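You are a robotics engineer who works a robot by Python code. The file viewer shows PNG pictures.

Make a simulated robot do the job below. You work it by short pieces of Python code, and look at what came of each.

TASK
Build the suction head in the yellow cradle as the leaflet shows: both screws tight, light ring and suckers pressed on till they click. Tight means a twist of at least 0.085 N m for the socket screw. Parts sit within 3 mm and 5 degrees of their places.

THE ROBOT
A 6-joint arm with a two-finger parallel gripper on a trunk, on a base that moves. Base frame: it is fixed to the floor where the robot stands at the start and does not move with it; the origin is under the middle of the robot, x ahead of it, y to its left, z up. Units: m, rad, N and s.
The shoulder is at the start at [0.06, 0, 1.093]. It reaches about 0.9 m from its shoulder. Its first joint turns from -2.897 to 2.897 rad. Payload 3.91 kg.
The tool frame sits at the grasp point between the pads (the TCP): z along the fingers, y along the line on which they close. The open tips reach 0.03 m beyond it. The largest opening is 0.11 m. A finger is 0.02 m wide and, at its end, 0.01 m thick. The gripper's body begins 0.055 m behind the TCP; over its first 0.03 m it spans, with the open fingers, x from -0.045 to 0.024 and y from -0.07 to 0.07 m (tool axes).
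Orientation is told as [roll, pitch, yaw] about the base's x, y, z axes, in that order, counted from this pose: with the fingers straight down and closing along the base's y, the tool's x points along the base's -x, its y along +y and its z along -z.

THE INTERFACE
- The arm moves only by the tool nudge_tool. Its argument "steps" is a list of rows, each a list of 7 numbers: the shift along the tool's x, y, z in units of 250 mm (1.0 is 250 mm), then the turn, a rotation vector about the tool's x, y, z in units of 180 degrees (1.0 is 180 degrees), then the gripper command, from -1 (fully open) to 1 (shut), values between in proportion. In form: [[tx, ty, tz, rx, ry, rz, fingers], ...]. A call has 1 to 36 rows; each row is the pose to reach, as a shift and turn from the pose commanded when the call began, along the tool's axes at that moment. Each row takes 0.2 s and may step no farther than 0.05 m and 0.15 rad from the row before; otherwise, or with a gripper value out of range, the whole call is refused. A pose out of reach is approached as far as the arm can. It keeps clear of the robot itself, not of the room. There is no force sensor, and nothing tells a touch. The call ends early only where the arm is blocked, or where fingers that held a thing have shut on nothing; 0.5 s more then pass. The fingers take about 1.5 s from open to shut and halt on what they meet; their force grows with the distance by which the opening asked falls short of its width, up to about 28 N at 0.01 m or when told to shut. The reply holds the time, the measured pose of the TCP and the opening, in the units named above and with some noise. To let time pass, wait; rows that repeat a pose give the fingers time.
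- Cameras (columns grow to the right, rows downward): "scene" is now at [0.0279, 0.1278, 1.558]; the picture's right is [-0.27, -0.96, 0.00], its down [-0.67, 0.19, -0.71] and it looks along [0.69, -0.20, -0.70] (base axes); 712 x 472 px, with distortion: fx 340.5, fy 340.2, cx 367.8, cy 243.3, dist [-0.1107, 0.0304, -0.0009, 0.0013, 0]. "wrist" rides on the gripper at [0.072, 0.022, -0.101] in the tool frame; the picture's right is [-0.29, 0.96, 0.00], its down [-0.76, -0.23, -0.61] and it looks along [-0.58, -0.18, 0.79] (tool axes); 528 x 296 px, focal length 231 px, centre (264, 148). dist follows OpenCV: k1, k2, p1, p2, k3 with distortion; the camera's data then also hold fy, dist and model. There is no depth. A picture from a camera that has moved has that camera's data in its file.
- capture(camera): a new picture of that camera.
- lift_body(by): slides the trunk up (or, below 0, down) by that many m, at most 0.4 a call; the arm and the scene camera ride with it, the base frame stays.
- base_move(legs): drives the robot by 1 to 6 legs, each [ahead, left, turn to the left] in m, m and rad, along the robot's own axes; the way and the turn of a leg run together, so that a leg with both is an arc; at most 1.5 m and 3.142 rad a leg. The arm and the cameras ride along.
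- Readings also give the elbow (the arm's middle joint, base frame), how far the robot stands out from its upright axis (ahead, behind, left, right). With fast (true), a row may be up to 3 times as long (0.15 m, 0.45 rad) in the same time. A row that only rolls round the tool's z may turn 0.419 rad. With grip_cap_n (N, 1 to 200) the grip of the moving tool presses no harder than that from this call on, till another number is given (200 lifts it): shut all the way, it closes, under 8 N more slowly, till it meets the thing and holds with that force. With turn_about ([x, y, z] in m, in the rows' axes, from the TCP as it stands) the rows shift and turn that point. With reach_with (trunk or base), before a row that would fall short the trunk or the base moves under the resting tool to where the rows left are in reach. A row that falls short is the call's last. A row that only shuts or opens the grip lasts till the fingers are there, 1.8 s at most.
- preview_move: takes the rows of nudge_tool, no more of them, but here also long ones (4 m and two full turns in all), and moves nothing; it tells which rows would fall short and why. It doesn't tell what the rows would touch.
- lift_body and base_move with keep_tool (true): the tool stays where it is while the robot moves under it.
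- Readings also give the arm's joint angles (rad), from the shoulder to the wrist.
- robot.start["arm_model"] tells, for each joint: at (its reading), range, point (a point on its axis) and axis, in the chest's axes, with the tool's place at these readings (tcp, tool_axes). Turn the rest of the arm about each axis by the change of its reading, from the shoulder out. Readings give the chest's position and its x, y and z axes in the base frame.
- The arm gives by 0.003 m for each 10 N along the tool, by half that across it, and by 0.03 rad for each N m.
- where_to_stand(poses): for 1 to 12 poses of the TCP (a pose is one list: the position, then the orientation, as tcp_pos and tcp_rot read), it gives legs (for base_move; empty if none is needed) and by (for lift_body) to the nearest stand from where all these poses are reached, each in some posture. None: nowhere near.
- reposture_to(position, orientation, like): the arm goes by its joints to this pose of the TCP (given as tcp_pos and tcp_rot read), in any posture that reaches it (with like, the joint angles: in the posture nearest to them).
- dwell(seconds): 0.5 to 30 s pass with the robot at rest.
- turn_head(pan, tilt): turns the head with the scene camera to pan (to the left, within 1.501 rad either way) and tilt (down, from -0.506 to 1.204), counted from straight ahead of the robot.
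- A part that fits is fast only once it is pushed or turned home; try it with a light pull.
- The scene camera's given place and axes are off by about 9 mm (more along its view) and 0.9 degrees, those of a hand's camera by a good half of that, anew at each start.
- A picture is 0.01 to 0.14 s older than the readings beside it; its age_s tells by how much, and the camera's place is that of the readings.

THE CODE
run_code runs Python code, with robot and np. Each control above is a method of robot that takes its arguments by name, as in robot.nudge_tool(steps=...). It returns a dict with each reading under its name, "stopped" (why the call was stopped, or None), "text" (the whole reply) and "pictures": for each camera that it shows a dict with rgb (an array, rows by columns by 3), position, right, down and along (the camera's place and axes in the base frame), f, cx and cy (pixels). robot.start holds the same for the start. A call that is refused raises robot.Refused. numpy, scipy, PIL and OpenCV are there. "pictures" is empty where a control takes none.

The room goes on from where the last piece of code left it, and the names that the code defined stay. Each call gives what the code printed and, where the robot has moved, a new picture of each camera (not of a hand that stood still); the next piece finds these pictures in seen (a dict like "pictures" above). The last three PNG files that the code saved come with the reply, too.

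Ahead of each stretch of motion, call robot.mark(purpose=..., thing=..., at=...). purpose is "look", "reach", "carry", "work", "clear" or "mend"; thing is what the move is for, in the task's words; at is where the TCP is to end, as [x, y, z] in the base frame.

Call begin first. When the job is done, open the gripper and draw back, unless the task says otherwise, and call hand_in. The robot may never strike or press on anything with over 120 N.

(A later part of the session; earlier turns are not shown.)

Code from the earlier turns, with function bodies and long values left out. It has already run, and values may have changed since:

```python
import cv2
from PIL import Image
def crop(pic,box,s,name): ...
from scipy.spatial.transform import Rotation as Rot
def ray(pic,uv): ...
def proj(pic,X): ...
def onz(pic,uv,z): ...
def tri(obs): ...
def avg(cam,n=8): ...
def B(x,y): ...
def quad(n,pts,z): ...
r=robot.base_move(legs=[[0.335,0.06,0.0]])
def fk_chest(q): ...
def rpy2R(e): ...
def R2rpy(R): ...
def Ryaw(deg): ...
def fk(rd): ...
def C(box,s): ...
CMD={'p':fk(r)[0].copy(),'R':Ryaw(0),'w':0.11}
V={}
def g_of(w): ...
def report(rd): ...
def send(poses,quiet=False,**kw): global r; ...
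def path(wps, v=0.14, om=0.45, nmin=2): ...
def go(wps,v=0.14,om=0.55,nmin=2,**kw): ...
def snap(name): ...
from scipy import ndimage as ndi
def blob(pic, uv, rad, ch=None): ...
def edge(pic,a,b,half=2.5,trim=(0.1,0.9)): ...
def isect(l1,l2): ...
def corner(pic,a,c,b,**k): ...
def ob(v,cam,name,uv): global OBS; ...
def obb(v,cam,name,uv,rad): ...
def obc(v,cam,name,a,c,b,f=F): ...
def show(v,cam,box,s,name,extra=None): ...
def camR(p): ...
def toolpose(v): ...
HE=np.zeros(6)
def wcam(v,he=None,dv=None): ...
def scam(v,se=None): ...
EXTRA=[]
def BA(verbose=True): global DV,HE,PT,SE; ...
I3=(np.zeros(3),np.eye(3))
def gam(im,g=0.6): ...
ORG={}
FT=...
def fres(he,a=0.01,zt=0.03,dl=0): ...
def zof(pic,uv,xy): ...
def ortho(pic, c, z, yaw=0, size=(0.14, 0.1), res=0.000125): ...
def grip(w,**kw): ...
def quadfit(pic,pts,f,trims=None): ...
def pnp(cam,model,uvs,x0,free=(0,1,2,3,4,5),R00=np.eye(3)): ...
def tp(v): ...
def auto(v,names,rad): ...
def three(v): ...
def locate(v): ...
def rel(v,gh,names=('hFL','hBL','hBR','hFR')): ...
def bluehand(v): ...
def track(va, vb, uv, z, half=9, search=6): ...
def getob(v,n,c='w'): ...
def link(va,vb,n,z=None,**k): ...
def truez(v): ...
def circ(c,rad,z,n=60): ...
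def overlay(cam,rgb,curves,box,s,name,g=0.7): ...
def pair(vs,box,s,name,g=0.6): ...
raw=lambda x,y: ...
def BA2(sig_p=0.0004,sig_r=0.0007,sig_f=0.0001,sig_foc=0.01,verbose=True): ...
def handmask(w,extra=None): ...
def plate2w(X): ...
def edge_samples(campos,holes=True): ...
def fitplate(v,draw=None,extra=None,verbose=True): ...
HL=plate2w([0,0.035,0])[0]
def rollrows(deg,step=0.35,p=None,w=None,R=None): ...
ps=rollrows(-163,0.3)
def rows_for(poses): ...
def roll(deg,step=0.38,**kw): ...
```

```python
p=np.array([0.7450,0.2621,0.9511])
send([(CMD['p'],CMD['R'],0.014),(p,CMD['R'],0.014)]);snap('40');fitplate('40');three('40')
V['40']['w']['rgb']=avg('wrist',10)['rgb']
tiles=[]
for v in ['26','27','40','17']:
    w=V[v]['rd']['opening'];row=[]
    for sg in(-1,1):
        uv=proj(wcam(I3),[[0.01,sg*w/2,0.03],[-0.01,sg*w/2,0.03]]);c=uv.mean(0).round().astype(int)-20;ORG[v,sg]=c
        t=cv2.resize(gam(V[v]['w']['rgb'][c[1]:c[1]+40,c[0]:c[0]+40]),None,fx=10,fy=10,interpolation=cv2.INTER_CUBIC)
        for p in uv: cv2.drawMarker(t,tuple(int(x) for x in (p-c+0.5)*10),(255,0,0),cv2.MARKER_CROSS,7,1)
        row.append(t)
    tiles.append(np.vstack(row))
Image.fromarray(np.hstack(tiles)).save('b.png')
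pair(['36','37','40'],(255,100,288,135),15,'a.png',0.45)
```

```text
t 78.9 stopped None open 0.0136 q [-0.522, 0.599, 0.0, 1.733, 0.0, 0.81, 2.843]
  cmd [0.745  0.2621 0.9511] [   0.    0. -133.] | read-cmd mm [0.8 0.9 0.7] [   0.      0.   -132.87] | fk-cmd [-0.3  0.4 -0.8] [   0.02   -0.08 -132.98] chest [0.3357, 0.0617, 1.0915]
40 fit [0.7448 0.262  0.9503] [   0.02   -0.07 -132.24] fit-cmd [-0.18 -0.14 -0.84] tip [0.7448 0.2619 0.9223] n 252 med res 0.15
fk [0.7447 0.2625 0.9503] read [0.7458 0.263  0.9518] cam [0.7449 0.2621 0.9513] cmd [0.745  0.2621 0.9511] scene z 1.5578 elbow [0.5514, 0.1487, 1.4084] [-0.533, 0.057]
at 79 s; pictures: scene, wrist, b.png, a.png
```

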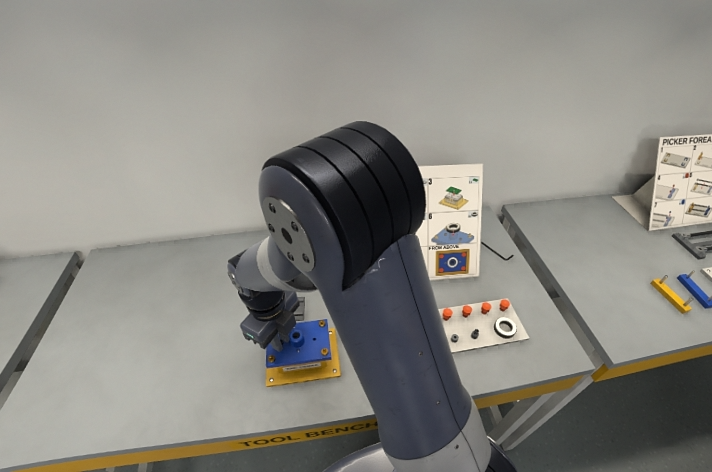

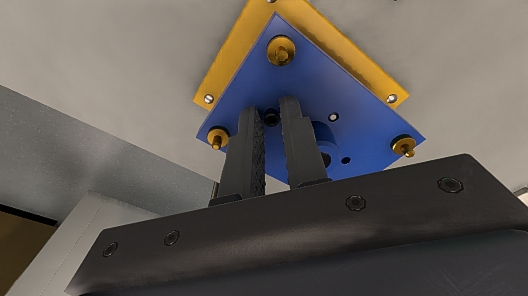

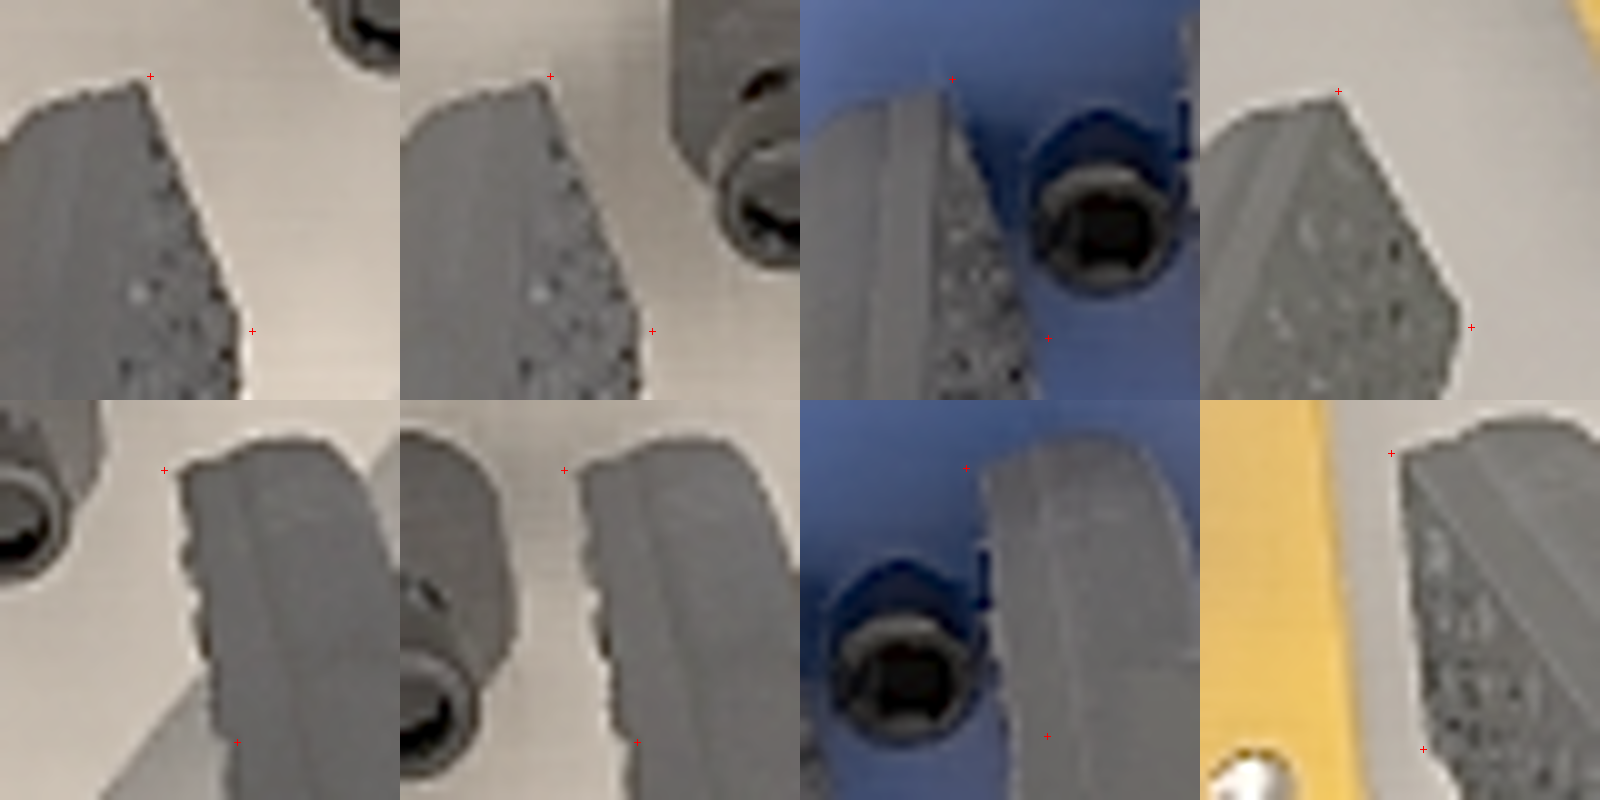

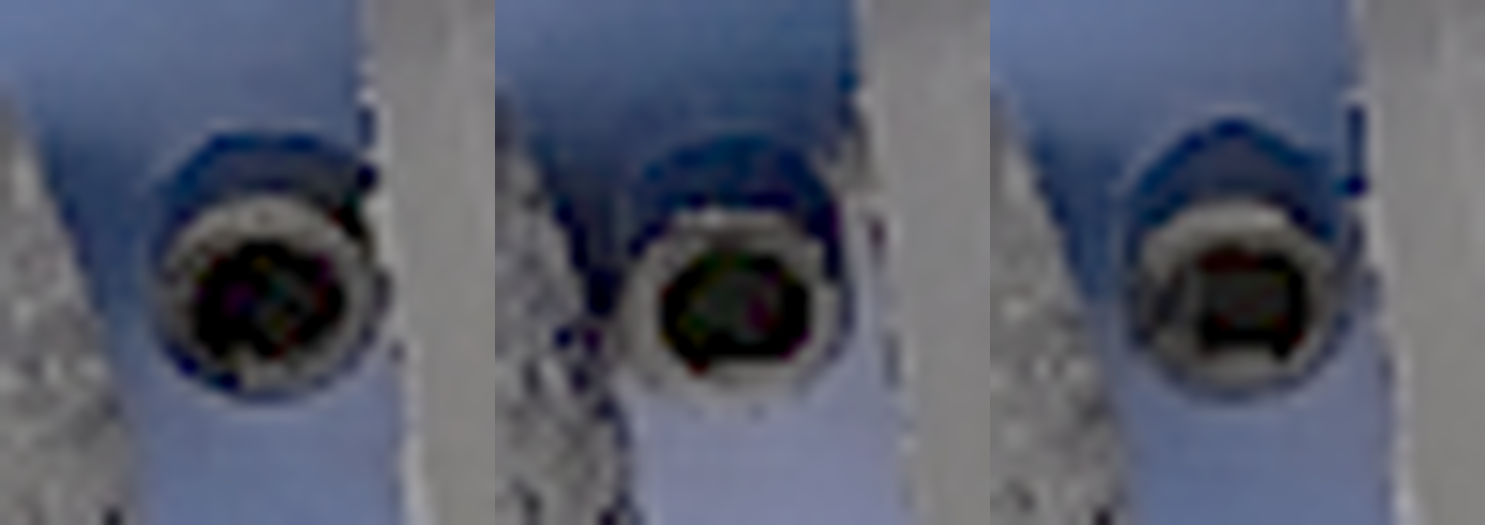

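```python
FT.update({('26',-1):[(142,78),(242,325)],('17',-1):[(136,94),(264,312)],('17',1):[(199,54),(230,345)]})
def fres2(he):
    e=fres(he,0.0098,0.03,0.0016);w=V['26']['rd']['opening']+0.0016
    return np.r_[e,proj(wcam(I3,he),[0.0098,w/2,0.03])[0]-((np.array([175,68])+0.5)/10-0.5+ORG['26',1])]
EXTRA[:]=[lambda he:fres2(he)/0.7]
BA(False);print(fres2(HE).round(1))
for n in PT:
    if n[0] in 'mhst': print(n,PT[n])
PC=np.array([0.7422,0.2277,0.920])
for v in('24','25','30','31','32','34','35','36','37','38','39','40'): fitplate(v)
```

```text
HE mm/mrad [  0.6823  -4.6554   1.5693 -10.1375  -1.7955   9.0116] sd [0.2293 0.1842 0.2514 1.2253 0.9811 0.7728]
SE [ 3.7704 -1.5577 -4.0546 -4.4898  0.7184 -9.0918]
rms 0.17577515484198608 [(('0', 's', 'cBR'), array([0.9, 1.2])), (('3', 'w', 'eFL'), array([ 0.8, -0.2])), (('12', 'w', 'eFR'), array([0.5, 0.8]))]
[ 0.2  0.2  0.1  0.  -0.1 -0.4 -0.1  0.1 -0.3  0.1  0.2  0.5 -0.2 -0.4  0.2 -0.5  0.1  0.1  0.2  0.4 -0.3 -0.4  0.  -0.6 -0.1  0.1  0.3  0.6  0.2 -0.4  0.7
 -0.5 -0.1  0.2 -0.1  0.2 -0.1 -0.1  0.1  1.  -0.2 -0.  -0.2 -0.4  0.   0.1]
hBL [0.774  0.2702 0.9055]
hBR [0.7657 0.1809 0.9055]
hC [0.7424 0.2284 0.9055]
hFL [0.719  0.2755 0.9055]
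hFR [0.7106 0.1861 0.9055]
hL [0.7457 0.2632 0.9055]
hR [0.739  0.1936 0.9055]
mB [0.7634 0.2265 0.9222]
mBL [0.7936 0.289  0.9222]
mBR [0.7817 0.1593 0.9222]
mF [0.722  0.2303 0.9222]
mFL [0.7038 0.2979 0.9222]
mFR [0.6915 0.1673 0.9222]
mL [0.7457 0.2628 0.9222]
mR [0.7395 0.1938 0.9222]
s1 [ 0.6893 -0.1179  0.882 ]
s2 [ 0.6844 -0.1675  0.882 ]
tBL [ 0.782  -0.0962  0.8569]
tBR [ 0.7614 -0.3046  0.8569]
tFL [ 0.663  -0.0852  0.8569]
tFR [ 0.6433 -0.2927  0.8569]
24 fit [0.7421 0.2272 0.939 ] [ -0.25   0.05 -95.29] fit-cmd [0.55 0.43 0.18] tip [0.742  0.2273 0.911 ] n 295 med res 0.1
25 fit [0.7411 0.2217 0.9962] [ -0.1    0.06 -93.01] fit-cmd [ 0.12 -0.29  1.2 ] tip [0.7411 0.2217 0.9682] n 380 med res 0.1
30 fit [0.7455 0.2627 0.9775] [   0.19   -0.21 -170.2 ] fit-cmd [0.25 0.5  0.55] tip [0.7455 0.2626 0.9495] n 410 med res 0.11
31 fit [0.7444 0.2632 0.9608] [   0.22   -0.14 -170.22] fit-cmd [0.07 0.77 0.85] tip [0.7443 0.2631 0.9328] n 396 med res 0.19
32 fit [0.7449 0.2627 0.9523] [   0.19   -0.12 -170.54] fit-cmd [0.33 0.72 1.34] tip [0.7449 0.2626 0.9243] n 383 med res 0.21
34 fit [0.7465 0.2629 0.9519] [-0.11 -0.33 29.96] fit-cmd [1.86 0.89 2.13] tip [0.7466 0.2629 0.9239] n 334 med res 0.2
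35 fit [0.7453 0.2623 0.9513] [   0.21   -0.11 -133.19] fit-cmd [0.72 0.35 1.53] tip [0.7454 0.2622 0.9233] n 260 med res 0.11
36 fit [0.7444 0.2625 0.9508] [   0.22   -0.18 -133.14] fit-cmd [-0.23  0.55  0.96] tip [0.7444 0.2624 0.9228] n 261 med res 0.18
37 fit [0.7447 0.2622 0.9507] [   0.15    0.16 -169.14] fit-cmd [0.13 0.22 0.93] tip [0.7448 0.2622 0.9227] n 345 med res 0.19
38 fit [0.7449 0.2624 0.9508] [  -0.04   -0.26 -169.03] fit-cmd [-0.11  0.34  1.16] tip [0.7448 0.2624 0.9228] n 360 med res 0.2
39 fit [0.7442 0.2618 0.9507] [  -0.01   -0.08 -132.12] fit-cmd [-0.76 -0.26  1.06] tip [0.7442 0.2618 0.9227] n 262 med res 0.17
40 fit [0.7443 0.2616 0.9508] [   0.02   -0.07 -132.21] fit-cmd [-0.72 -0.51 -0.34] tip [0.7443 0.2616 0.9228] n 254 med res 0.15
at 79 s; pictures: none, as the robot has not moved
```

```python
cH=C((255,100),15)
for v,uvv in(('36',(268,298)),('37',(240,308)),('40',(253,298))): print(v,(zof(wcam(V[v]['fit']),cH(*uvv),HL)-[*HL[:2],PC[2]])*1e3)
p=np.array([0.7452,0.2623,0.9520])
ps=[(p,CMD['R'],0.014)];send(ps,quiet=True)
roll(180);snap('41');V['41']['w']['rgb']=avg('wrist',8)['rgb'];fitplate('41');three('41')
pair(['36','40','41'],(255,100,288,135),15,'a.png',0.45)
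```

```text
36 [ 0.1628 -0.2366  7.9185]
37 [0.0015 0.033  7.9677]
40 [ 0.1784 -0.2583  8.8008]
t 81.7 stopped None open 0.0136 q [-0.522, 0.597, 0.0, 1.73, 0.0, 0.817, -0.3]
  cmd [0.7452 0.2623 0.952 ] [ 0.  0. 47.] | read-cmd mm [ 0.7 -0.6  1.2] [ 0.06  0.11 47.1 ] | fk-cmd [-0.4  0.3 -0.1] [ 0.01  0.18 47.1 ] chest [0.3357, 0.0616, 1.0916]
41 fit [0.7449 0.2622 0.9531] [ 0.01  0.15 47.74] fit-cmd [-0.3  -0.06  1.14] tip [0.7448 0.2622 0.9251] n 297 med res 0.19
fk [0.7448 0.2626 0.9519] read [0.7459 0.2617 0.9532] cam [0.7462 0.2634 0.9529] cmd [0.7452 0.2623 0.952 ] scene z 1.5578 elbow [0.5525, 0.1508, 1.4102] [-0.533, 0.057]
at 82 s; pictures: scene, wrist, a.png
```

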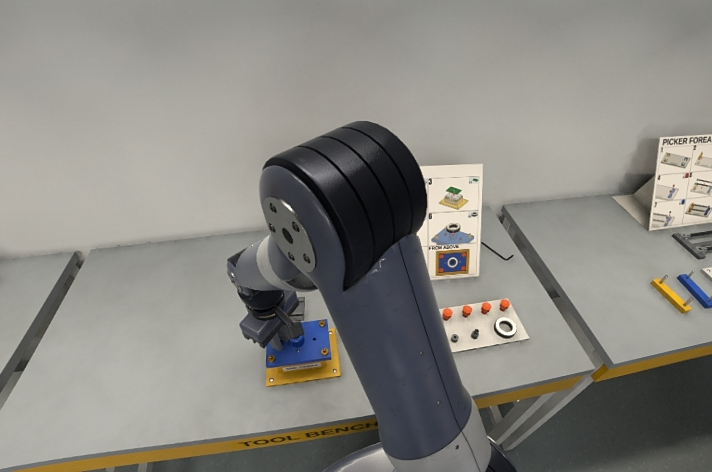

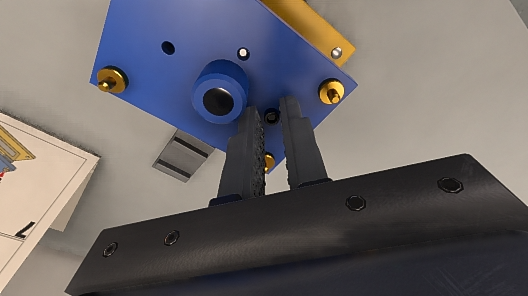

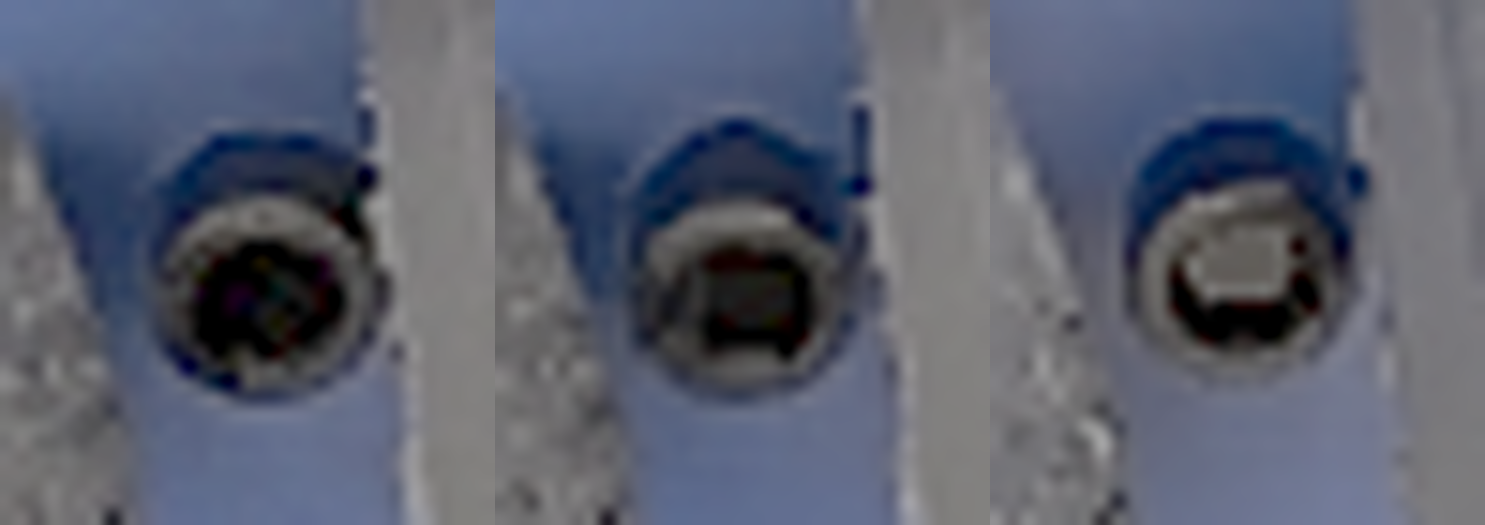

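```python
X,e=tri([(wcam(V['40']['fit']),cH(253,298)),(wcam(V['41']['fit']),cH(252,282))]);print((X-[*HL[:2],PC[2]])*1e3,e)
for v in('40','41'):
    overlay(wcam(V[v]['fit']),V[v]['w']['rgb'],[circ(X,0.005,X[2]-0.0005),circ(X,0.005,X[2]-0.006)],(255,100,288,135),22,'a.png' if v=='40' else 'b.png',0.45)
w=wcam('20');s=PT['s1'];overlay(w,w['rgb'],[circ(s,0.005,s[2]),circ(s,0.005,s[2]-0.006),circ(s,0.008,0.869),circ(s,0.008,0.857)],(30,180,100,240),15,'c.png')
```

```text
[-0.5408 -0.4911  7.6042] [0.00021718374264710348, 0.00021718374264724461]
at 82 s; pictures: a.png, b.png, c.png
```

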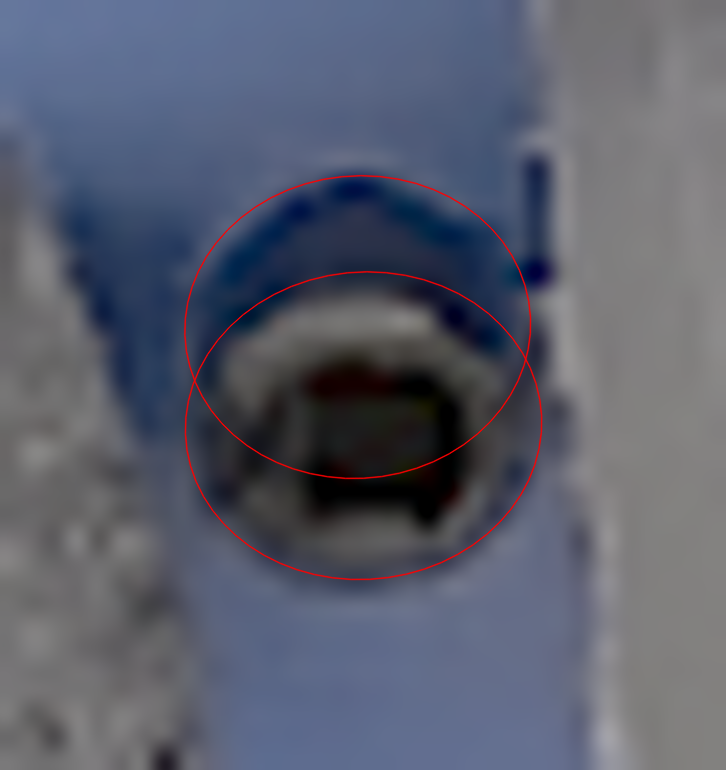

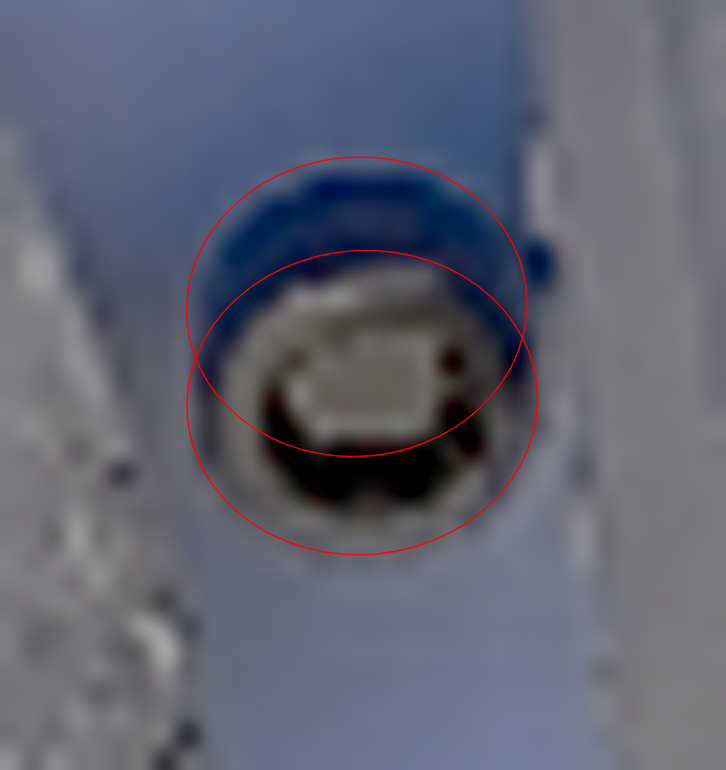

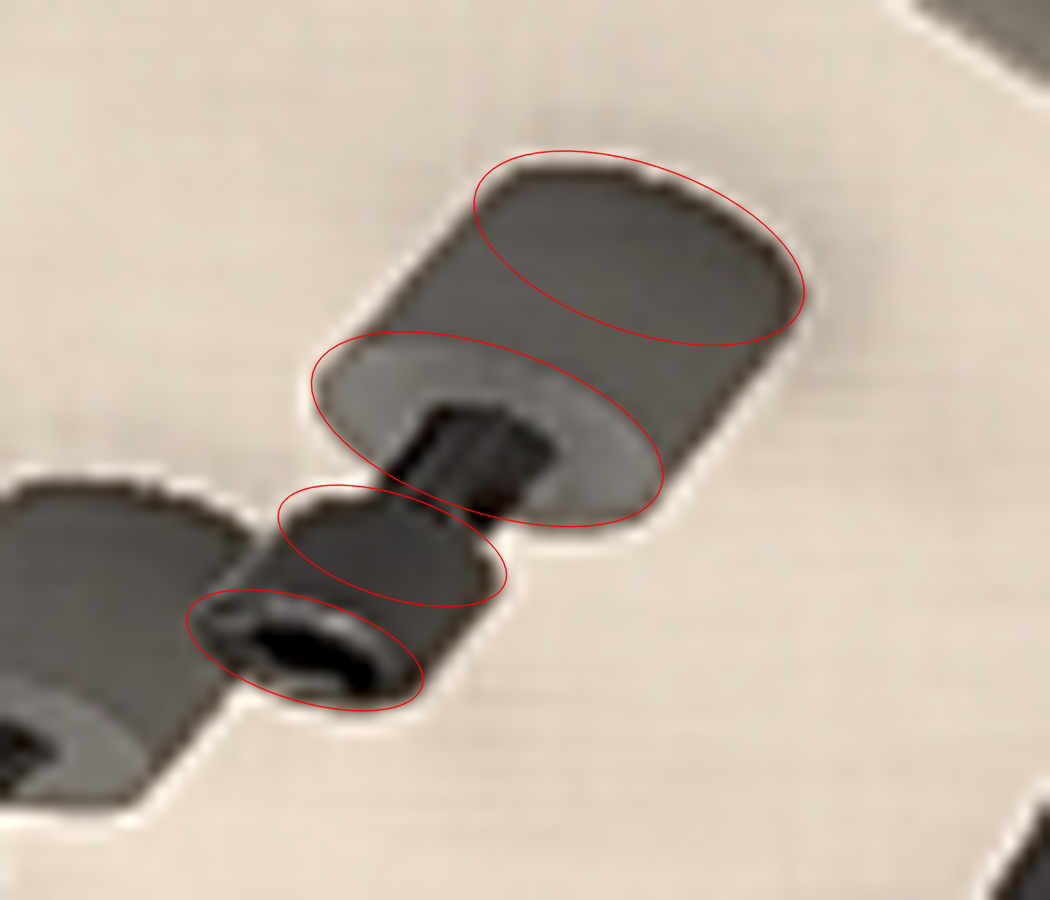

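```python
roll(145)
p=np.array([0.7452,0.2623,0.9511])
send([(p,CMD['R'],0.014),(p,CMD['R'],0)]);snap('42');V['42']['w']['rgb']=avg('wrist',8)['rgb'];fitplate('42')
roll(-325,0.33);snap('43');V['43']['w']['rgb']=avg('wrist',8)['rgb'];fitplate('43')
pair(['39','42','43'],(255,100,288,135),15,'a.png',0.45)
```

```text
t 84.0 stopped None open 0.0136 q [-0.524, 0.597, 0.0, 1.73, 0.0, 0.82, -2.824]
  cmd [0.7452 0.2623 0.952 ] [   0.    0. -168.] | read-cmd mm [-0.6 -0.6  1.7] [   0.     -0.34 -168.11] | fk-cmd [-1.3  0.7 -0.1] [   0.15   -0.32 -168.17] chest [0.3357, 0.0617, 1.0916]
t 84.7 stopped None open 0.0084 q [-0.524, 0.6, 0.0, 1.728, 0.0, 0.819, -2.833]
  cmd [0.7452 0.2623 0.9511] [   0.    0. -168.] | read-cmd mm [ 0.5 -0.2  0.9] [   0.11   -0.29 -167.82] | fk-cmd [-0.7  1.1  0.1] [   0.15   -0.32 -167.66] chest [0.3357, 0.0617, 1.0916]
42 fit [0.7443 0.2624 0.9518] [   0.16   -0.33 -167.09] fit-cmd [-0.93  0.06  0.68] tip [0.7441 0.2623 0.9238] n 372 med res 0.2
t 88.9 stopped None open 0.0083 q [-0.522, 0.599, 0.0, 1.733, 0.002, 0.81, 2.845]
  cmd [0.7452 0.2623 0.9511] [   0.    0. -133.] | read-cmd mm [ 1.2  0.1 -0.3] [  -0.06    0.06 -133.27] | fk-cmd [-0.7  0.5 -0.7] [  -0.06   -0.06 -133.18] chest [0.3357, 0.0617, 1.0916]
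43 fit [0.7444 0.2618 0.9508] [  -0.05   -0.02 -132.1 ] fit-cmd [-0.75 -0.48 -0.26] tip [0.7444 0.2618 0.9228] n 256 med res 0.2
at 89 s; pictures: scene, wrist, a.png
```

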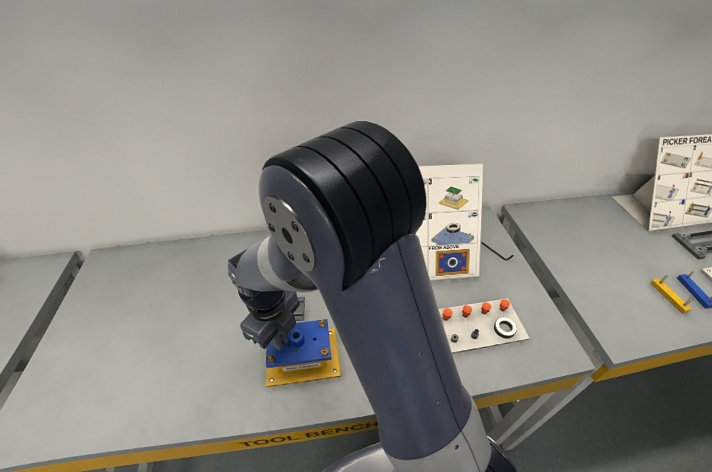

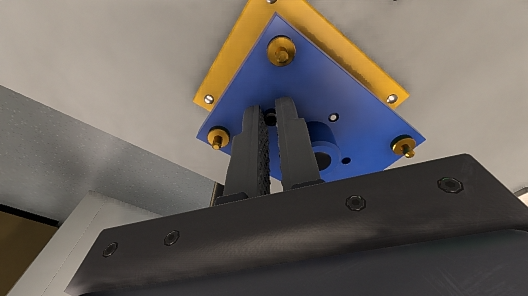

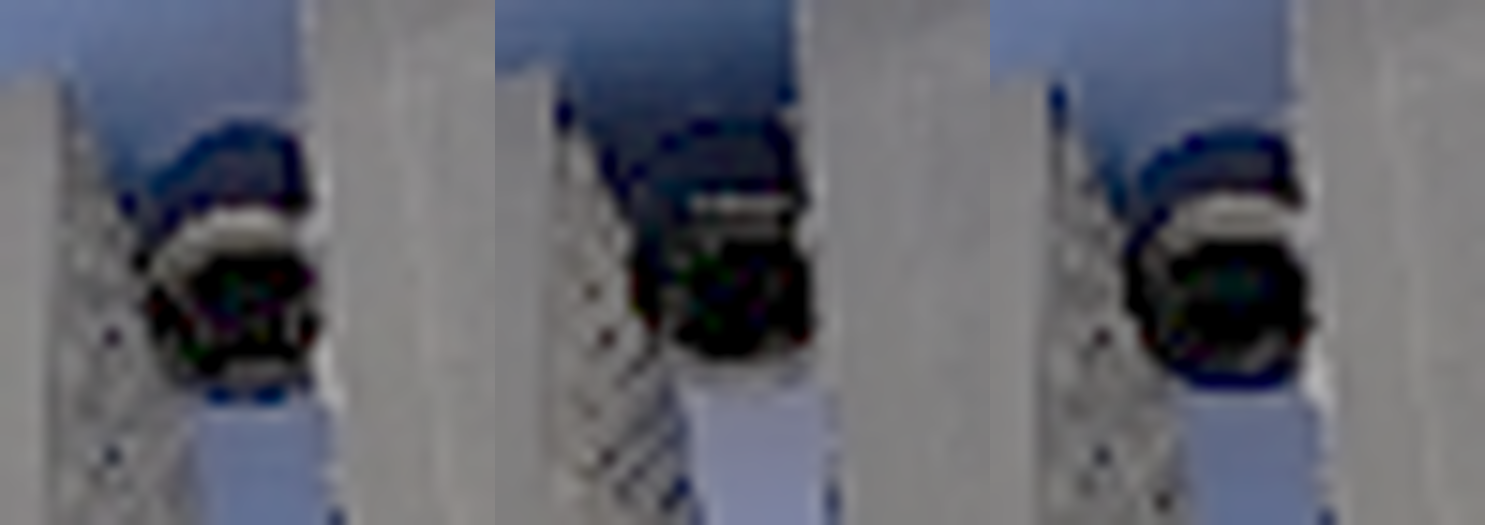

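```python
def look(v,n=8,**k):
    snap(v);V[v]['w']['rgb']=avg('wrist',n)['rgb'];return fitplate(v,**k)
p=np.array([0.7453,0.2623,0.9516])
send([(CMD['p'],CMD['R'],0.014),(p,CMD['R'],0.014)]);look('44')
roll(325)
grip(0);look('45')
roll(-325,0.3);look('46')
pair(['44','45','46'],(255,100,288,135),15,'a.png',0.45)
```

```text
t 89.8 stopped None open 0.0135 q [-0.522, 0.597, 0.0, 1.731, 0.002, 0.813, 2.845]
  cmd [0.7453 0.2623 0.9516] [   0.    0. -133.] | read-cmd mm [0.7 0.1 0.8] [   0.06   -0.06 -133.16] | fk-cmd [-0.3  0.7  0.1] [  -0.04    0.   -133.18] chest [0.3357, 0.0616, 1.0916]
44 fit [0.7447 0.2618 0.9522] [  -0.03   -0.02 -132.25] fit-cmd [-0.57 -0.48  0.59] tip [0.7447 0.2618 0.9242] n 256 med res 0.16
t 93.5 stopped None open 0.0135 q [-0.52, 0.599, 0.0, 1.73, 0.005, 0.813, -2.84]
  cmd [0.7453 0.2623 0.9516] [   0.    0. -168.] | read-cmd mm [0.8 0.5 0.6] [  -0.17   -0.23 -167.65] | fk-cmd [ 0.   0.5 -0.5] [  -0.14   -0.11 -167.68] chest [0.3357, 0.0616, 1.0916]
t 94.0 stopped None open 0.0088 q [-0.522, 0.597, 0.0, 1.731, 0.005, 0.813, -2.829]
  cmd [0.7453 0.2623 0.9516] [   0.    0. -168.] | read-cmd mm [0.5 0.6 0.7] [  -0.11   -0.11 -168.11] | fk-cmd [-0.3  1.   0. ] [  -0.16   -0.07 -168.2 ] chest [0.3359, 0.0616, 1.0916]
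45 fit [0.7446 0.2623 0.952 ] [  -0.09   -0.12 -167.51] fit-cmd [-0.73  0.03  0.4 ] tip [0.7445 0.2624 0.924 ] n 365 med res 0.19
t 99.2 stopped None open 0.0087 q [-0.52, 0.597, 0.0, 1.731, 0.007, 0.815, 2.84]
  cmd [0.7453 0.2623 0.9516] [   0.    0. -133.] | read-cmd mm [0.5 0.4 0.7] [  -0.23   -0.06 -133.1 ] | fk-cmd [-0.4  0.4 -0. ] [  -0.28   -0.05 -133.21] chest [0.3359, 0.0616, 1.0916]
46 fit [0.7448 0.2621 0.9515] [  -0.11   -0.2  -132.4 ] fit-cmd [-0.55 -0.16 -0.11] tip [0.7446 0.2621 0.9235] n 260 med res 0.15
at 99 s; pictures: scene, wrist, a.png
```

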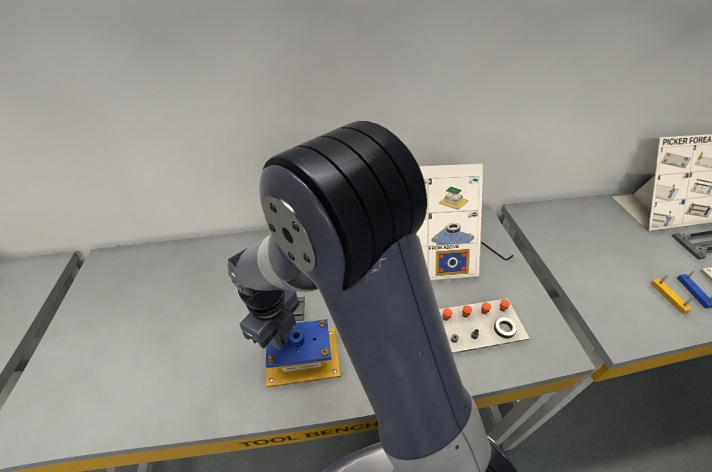

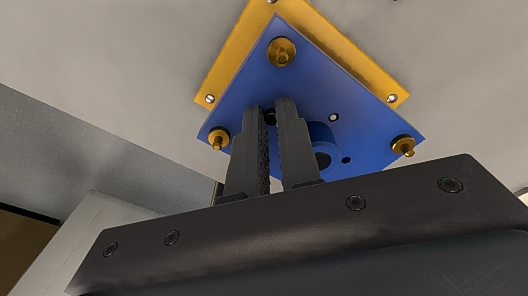

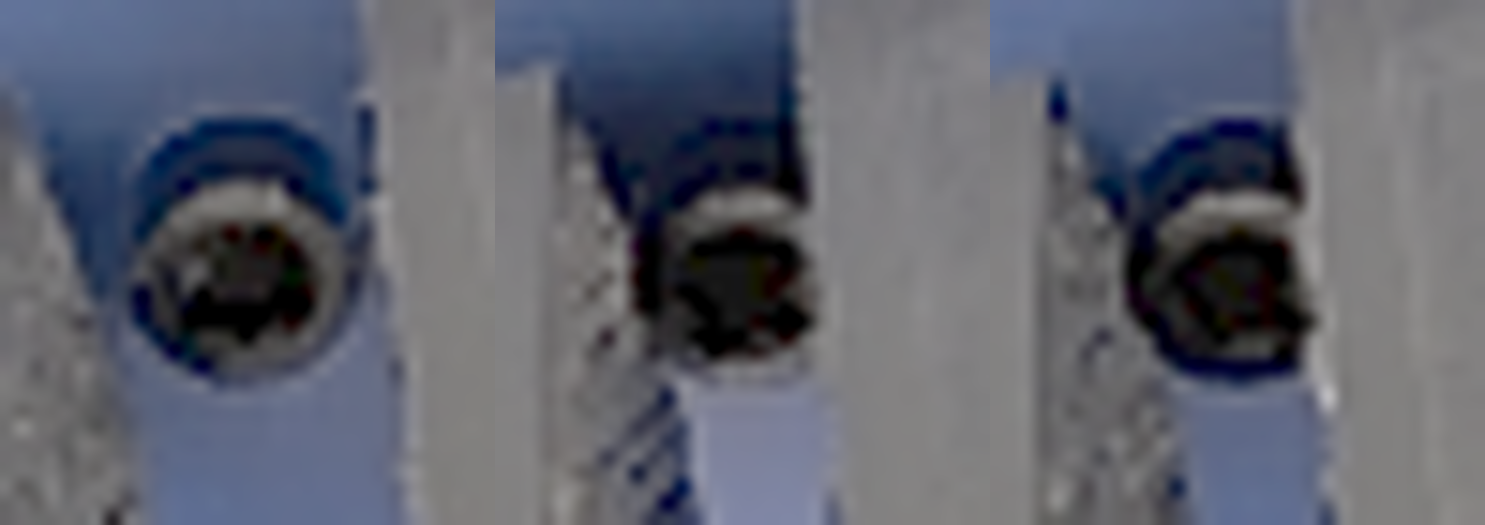

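```python
go([([0.7453,0.2623,0.9442],None,None)],v=0.012);look('47');three('47')
go([([0.7453,0.2623,0.9516],None,None)],v=0.02)
grip(0.014);look('48',12)
pair(['44','47','48'],(255,100,288,135),15,'a.png',0.45)
```

```text
t 100.2 stopped None open 0.0087 q [-0.522, 0.602, 0.0, 1.728, 0.003, 0.81, 2.841]
  cmd [0.7453 0.2623 0.9442] [   0.    0. -133.] | read-cmd mm [1.3 1.1 8.1] [  -0.11    0.   -132.98] | fk-cmd [0.8 1.1 8.1] [  -0.05    0.11 -132.99] chest [0.3356, 0.0612, 1.0932]
47 fit [0.7447 0.2621 0.9512] [  -0.06    0.05 -132.06] fit-cmd [-0.65 -0.18  6.96] tip [0.7446 0.2622 0.9232] n 258 med res 0.19
fk [0.7461 0.2634 0.9523] read [0.7466 0.2634 0.9523] cam [0.7467 0.2629 0.9506] cmd [0.7453 0.2623 0.9442] scene z 1.5582 elbow [0.5535, 0.1513, 1.4122] [-0.533, 0.057]
t 100.8 stopped None open 0.0087 q [-0.524, 0.599, 0.0, 1.731, 0.002, 0.812, 2.843]
  cmd [0.7453 0.2623 0.9516] [   0.    0. -133.] | read-cmd mm [1.2 1.2 0.8] [  -0.11    0.   -132.98] | fk-cmd [ 0.9  1.4 -0.8] [  -0.06   -0.06 -132.95] chest [0.3374, 0.0617, 1.0916]
t 102.2 stopped None open 0.0137 q [-0.524, 0.597, 0.0, 1.731, 0.002, 0.815, 2.845]
  cmd [0.7453 0.2623 0.9516] [   0.    0. -133.] | read-cmd mm [-0.3  1.5  1.9] [  -0.11   -0.11 -132.98] | fk-cmd [0.4 1.2 0.5] [  -0.08   -0.11 -133.06] chest [0.3371, 0.0616, 1.092]
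48 fit [0.7443 0.2623 0.9522] [  -0.09   -0.12 -132.24] fit-cmd [-0.97  0.03  0.64] tip [0.7443 0.2623 0.9242] n 258 med res 0.17
at 102 s; pictures: scene, wrist, a.png
```

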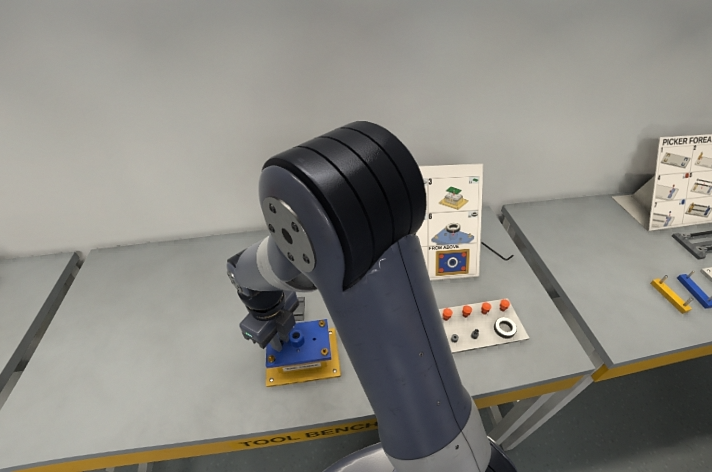

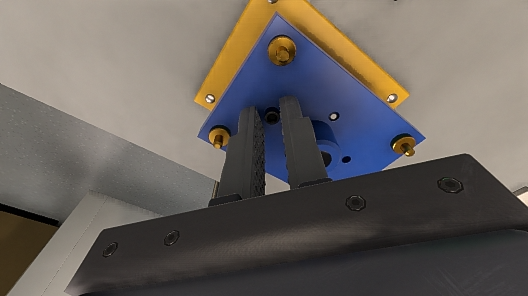

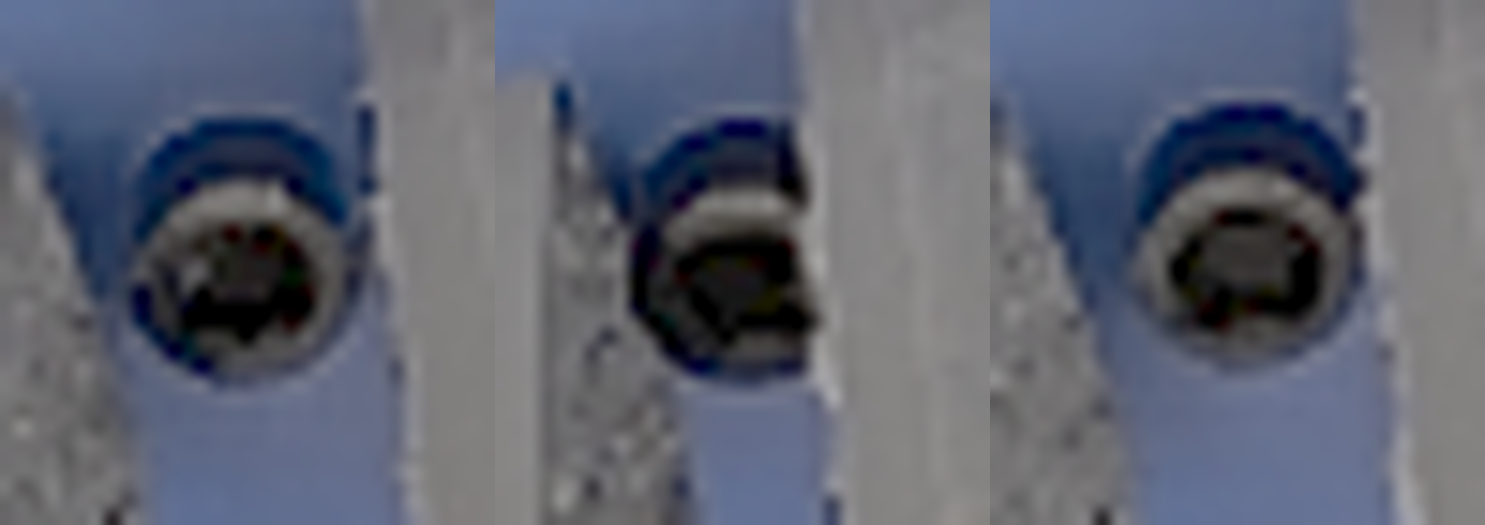

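```python
roll(150);grip(0);look('49');roll(-150,0.25);look('50');grip(0.014);look('51',12)
def headview(v,c,z,size=0.014):
    cam=wcam(V[v]['fit']);cam['rgb']=V[v]['w']['rgb'];return gam(ortho(cam,c,z,0,(size,size),size/380),0.45)
Image.fromarray(np.hstack([headview(v,X,0.926) for v in('40','44','48','51')])).save('a.png')
pair(['46','49','50'],(255,100,288,135),15,'b.png',0.45)
```

```text
t 104.4 stopped None open 0.0137 q [-0.524, 0.599, 0.0, 1.731, -0.002, 0.812, 0.227]
  cmd [0.7453 0.2623 0.9516] [ 0.  0. 17.] | read-cmd mm [-0.5  0.7  0.5] [-0.11 -0.06 16.96] | fk-cmd [ 0.9  1.  -0.3] [-0.14  0.04 17.1 ] chest [0.3371, 0.0617, 1.092]
t 105.0 stopped None open 0.0084 q [-0.525, 0.599, 0.0, 1.731, -0.003, 0.813, 0.229]
  cmd [0.7453 0.2623 0.9516] [ 0.  0. 17.] | read-cmd mm [-0.8  0.7  0.9] [-0.17 -0.06 17.07] | fk-cmd [ 0.7  0.9 -0.4] [-0.19  0.09 17.07] chest [0.3372, 0.0616, 1.092]
49 fit [0.7451 0.2622 0.9518] [-0.25  0.05 17.7 ] fit-cmd [-0.15 -0.08  0.19] tip [0.7452 0.2621 0.9238] n 399 med res 0.19
t 108.0 stopped None open 0.0083 q [-0.522, 0.597, 0.0, 1.733, 0.005, 0.81, 2.84]
  cmd [0.7453 0.2623 0.9516] [   0.    0. -133.] | read-cmd mm [-0.7  0.6  0.6] [  -0.17    0.11 -133.04] | fk-cmd [ 0.8  0.8 -0. ] [  -0.15    0.09 -133.02] chest [0.3373, 0.0615, 1.092]
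50 fit [0.7446 0.2619 0.9515] [  -0.16    0.09 -132.05] fit-cmd [-0.72 -0.37 -0.07] tip [0.7446 0.262  0.9235] n 256 med res 0.19
t 108.5 stopped None open 0.0145 q [-0.522, 0.597, 0.0, 1.731, 0.005, 0.812, 2.84]
  cmd [0.7453 0.2623 0.9516] [   0.    0. -133.] | read-cmd mm [-0.5  0.6  1. ] [  -0.17    0.11 -133.04] | fk-cmd [1.1 1.2 0.5] [  -0.15    0.1  -133.01] chest [0.3371, 0.0616, 1.092]
51 fit [0.7448 0.262  0.9521] [  -0.15    0.09 -132.15] fit-cmd [-0.52 -0.34  0.48] tip [0.7448 0.262  0.9241] n 252 med res 0.19
at 109 s; pictures: scene, wrist, a.png, b.png
```

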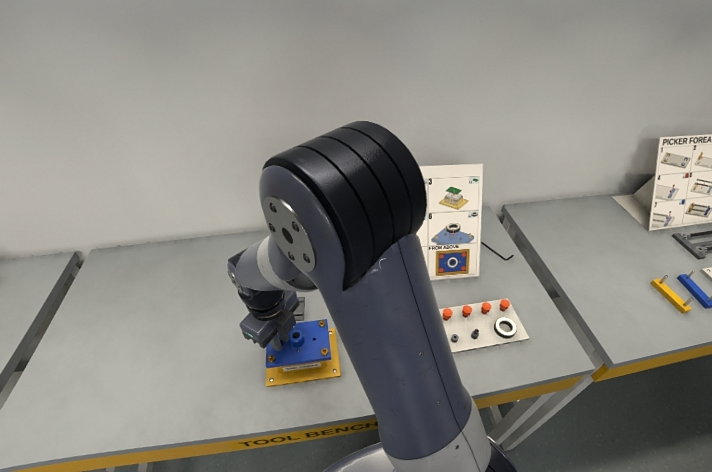

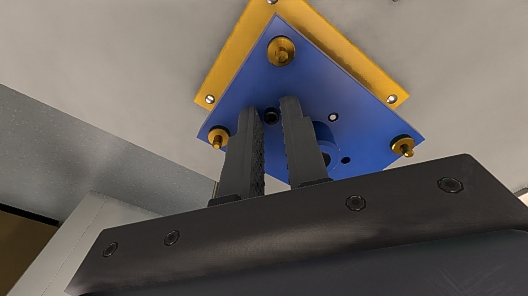

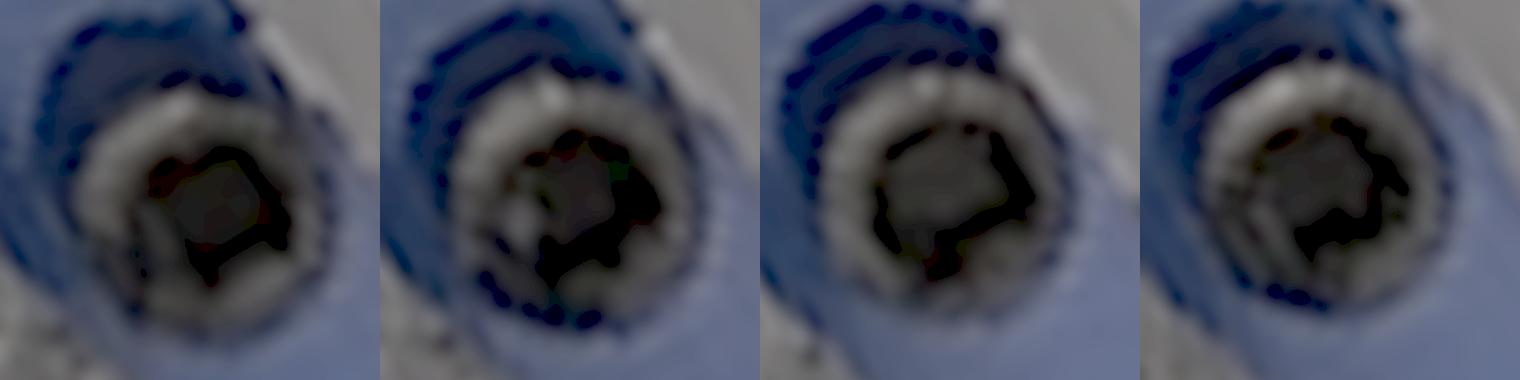

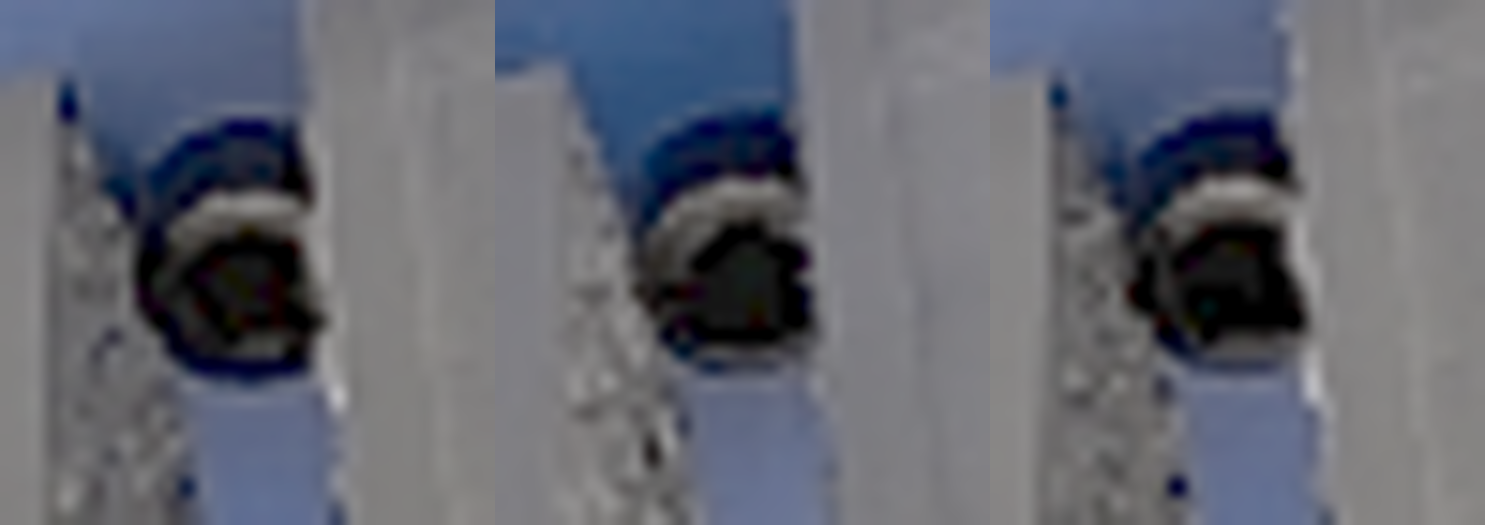

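```python
def hexfit(v,c0,z):
    cam=wcam(V[v]['fit']);im=V[v]['w']['rgb'].astype(float);g=im[...,:2].mean(2)
    a=np.linspace(0,2*np.pi,72,endpoint=False);out=[]
    dxs=np.arange(-0.0012,0.00121,0.00015);DX,DY=[k.ravel() for k in np.meshgrid(dxs,dxs)]
    for ph in range(0,60,3):
        rr=0.0026/np.cos((a-np.radians(ph))%(np.pi/3)-np.pi/6);val=[]
        for d in(0.0006,-0.0005):
            P=np.stack([c0[0]+DX[:,None]+(rr+d)*np.cos(a),c0[1]+DY[:,None]+(rr+d)*np.sin(a),np.full((len(DX),72),z)],-1)
            uv=proj(cam,P.reshape(-1,3));val.append(np.sqrt(np.maximum(0,ndi.map_coordinates(g,[uv[:,1],uv[:,0]],order=1))+2).reshape(len(DX),72))
        s=(val[0]-val[1]).mean(1);k=s.argmax();out.append((s[k],ph,DX[k],DY[k]))
    out=np.array(out);h=(out[:,0]*np.exp(6j*np.radians(out[:,1]))).mean();b=out[out[:,0].argmax()]
    print(v,'hex deg',round(np.degrees(np.angle(h))/6%60,1),'strength',round(abs(h),3),'centre mm',(b[2:]*1e3).round(2),'hand yaw',round(np.degrees(R2rpy(V[v]['fit'][1])[2])))
for v in ['32','34','35','36','37','38','39','40','41','42','43','44','45','46','47','48','49','50','51']: hexfit(v,X,0.927)
```

```text
32 hex deg 1.5 strength 0.022 centre mm [-1.2   0.45] hand yaw -171
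34 hex deg 5.7 strength 0.041 centre mm [1.2 1.2] hand yaw 30
35 hex deg 30.3 strength 0.047 centre mm [ 0.45 -0.15] hand yaw -133
36 hex deg 36.7 strength 0.018 centre mm [ 0.3 -0.3] hand yaw -133
37 hex deg 26.2 strength 0.013 centre mm [-0.15  0.6 ] hand yaw -169
38 hex deg 0.4 strength 0.034 centre mm [-0.75  0.15] hand yaw -169
39 hex deg 18.2 strength 0.029 centre mm [-0.3  -0.45] hand yaw -132
40 hex deg 19.9 strength 0.005 centre mm [-0.15 -0.3 ] hand yaw -132
41 hex deg 23.1 strength 0.023 centre mm [0.9  0.75] hand yaw 48
42 hex deg 0.6 strength 0.049 centre mm [-1.2 -0. ] hand yaw -167
43 hex deg 20.6 strength 0.045 centre mm [ 0.15 -0.15] hand yaw -132
44 hex deg 19.7 strength 0.043 centre mm [ 0.3 -0.3] hand yaw -132
45 hex deg 10.1 strength 0.017 centre mm [-0.6 -0. ] hand yaw -168
46 hex deg 11.5 strength 0.021 centre mm [-1.2  -1.05] hand yaw -132
47 hex deg 38.6 strength 0.004 centre mm [0.6  0.75] hand yaw -132
48 hex deg 7.4 strength 0.029 centre mm [0.6 0.6] hand yaw -132
49 hex deg 4.5 strength 0.039 centre mm [-0.   0.3] hand yaw 18
50 hex deg 43.6 strength 0.036 centre mm [0.3  0.75] hand yaw -132
51 hex deg 32.3 strength 0.018 centre mm [0.9 0.3] hand yaw -132
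at 109 s; pictures: none, as the robot has not moved
```

```python
send([(np.array([0.7453,0.2623,0.9528]),CMD['R'],0.014)],quiet=True);roll(70,quiet=True);grip(0,quiet=True);look('52')
send([(np.array([0.7453,0.2623,0.9510]),CMD['R'],0)],quiet=True);look('53')
roll(-70,0.25);look('54')
```

```text
52 fit [0.7446 0.262  0.9532] [ -0.01  -0.12 -62.58] fit-cmd [-0.7  -0.27  0.35] tip [0.7446 0.262  0.9252] n 279 med res 0.1
53 fit [0.7446 0.262  0.9532] [ -0.07  -0.12 -62.58] fit-cmd [-0.67 -0.26  2.15] tip [0.7446 0.262  0.9252] n 279 med res 0.1
t 113.4 stopped None open 0.0084 q [-0.524, 0.595, 0.0, 1.731, 0.0, 0.813, 2.84]
  cmd [0.7453 0.2623 0.951 ] [   0.    0. -133.] | read-cmd mm [0.3 0.1 2.4] [  -0.11   -0.06 -132.75] | fk-cmd [0.9 1.3 2. ] [   0.08    0.1  -132.7 ] chest [0.3369, 0.0616, 1.092]
54 fit [0.7445 0.2618 0.9531] [   0.03    0.   -131.8 ] fit-cmd [-0.83 -0.49  2.06] tip [0.7445 0.2618 0.9251] n 265 med res 0.22
at 113 s; pictures: scene, wrist
```

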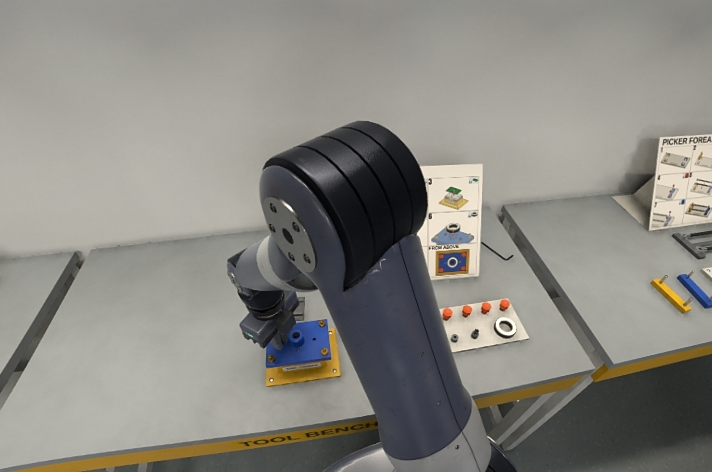

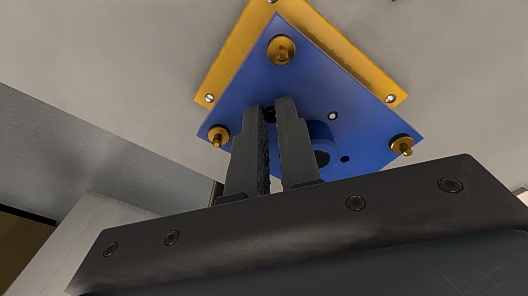

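```python
p=np.array([0.7455,0.2624,0.9528])
send([(p,CMD['R'],0),(p,CMD['R'],0.014)],quiet=True);look('55',12)
roll(300,quiet=True);grip(0,quiet=True);look('56')
send([(p-[0,0,0.0018],CMD['R'],0)],quiet=True)
for k in('57','58','59'):
    roll(-100,0.25);look(k)
    if V[k]['fit'][0][2]<0.9518: break
Image.fromarray(np.hstack([headview(v,X,0.926) for v in('44','48','51','55')])).save('a.png')
pair([v for v in('56','57','58','59') if v in V],(255,100,288,135),12,'b.png',0.45)
```

```text
55 fit [0.7446 0.2617 0.9525] [  -0.01   -0.06 -132.03] fit-cmd [-0.88 -0.74 -0.32] tip [0.7446 0.2616 0.9245] n 255 med res 0.17
56 fit [0.7446 0.2622 0.9528] [ -0.1   -0.28 167.65] fit-cmd [-0.87 -0.23 -0.01] tip [0.7445 0.2622 0.9248] n 315 med res 0.18
t 120.7 stopped None open 0.0086 q [-0.525, 0.597, 0.0, 1.73, -0.005, 0.817, -0.646]
  cmd [0.7455 0.2624 0.951 ] [ 0.  0. 67.] | read-cmd mm [ 0.1 -0.5  0.8] [-0.06  0.34 67.27] | fk-cmd [0.4 0.6 1.4] [-0.09  0.29 67.29] chest [0.337, 0.0616, 1.092]
57 fit [0.7447 0.2621 0.9534] [-0.13  0.28 68.09] fit-cmd [-0.81 -0.33  2.37] tip [0.7447 0.2619 0.9254] n 268 med res 0.09
t 122.8 stopped None open 0.0079 q [-0.524, 0.595, 0.0, 1.73, 0.0, 0.815, 1.094]
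  cmd [0.7455 0.2624 0.951 ] [  0.   0. -33.] | read-cmd mm [ 0.4 -0.4  0.8] [  0.    -0.06 -32.83] | fk-cmd [0.8 1.1 2.2] [  0.03  -0.06 -32.66] chest [0.337, 0.0615, 1.092]
58 fit [0.7442 0.2634 0.9542] [  0.01  -0.06 -31.39] fit-cmd [-1.31  1.03  3.18] tip [0.7442 0.2634 0.9262] n 299 med res 0.3
t 124.9 stopped None open 0.0089 q [-0.525, 0.595, 0.0, 1.73, -0.005, 0.815, 2.847]
  cmd [0.7455 0.2624 0.951 ] [   0.    0. -133.] | read-cmd mm [ 0.5 -0.3  0.8] [   0.23    0.   -132.7 ] | fk-cmd [1.  0.8 2.2] [   0.25   -0.02 -132.84] chest [0.337, 0.0615, 1.092]
59 fit [0.7446 0.2621 0.953 ] [   0.25   -0.03 -131.66] fit-cmd [-0.94 -0.3   2.04] tip [0.7446 0.262  0.925 ] n 267 med res 0.19
at 125 s; pictures: scene, wrist, a.png, b.png
```

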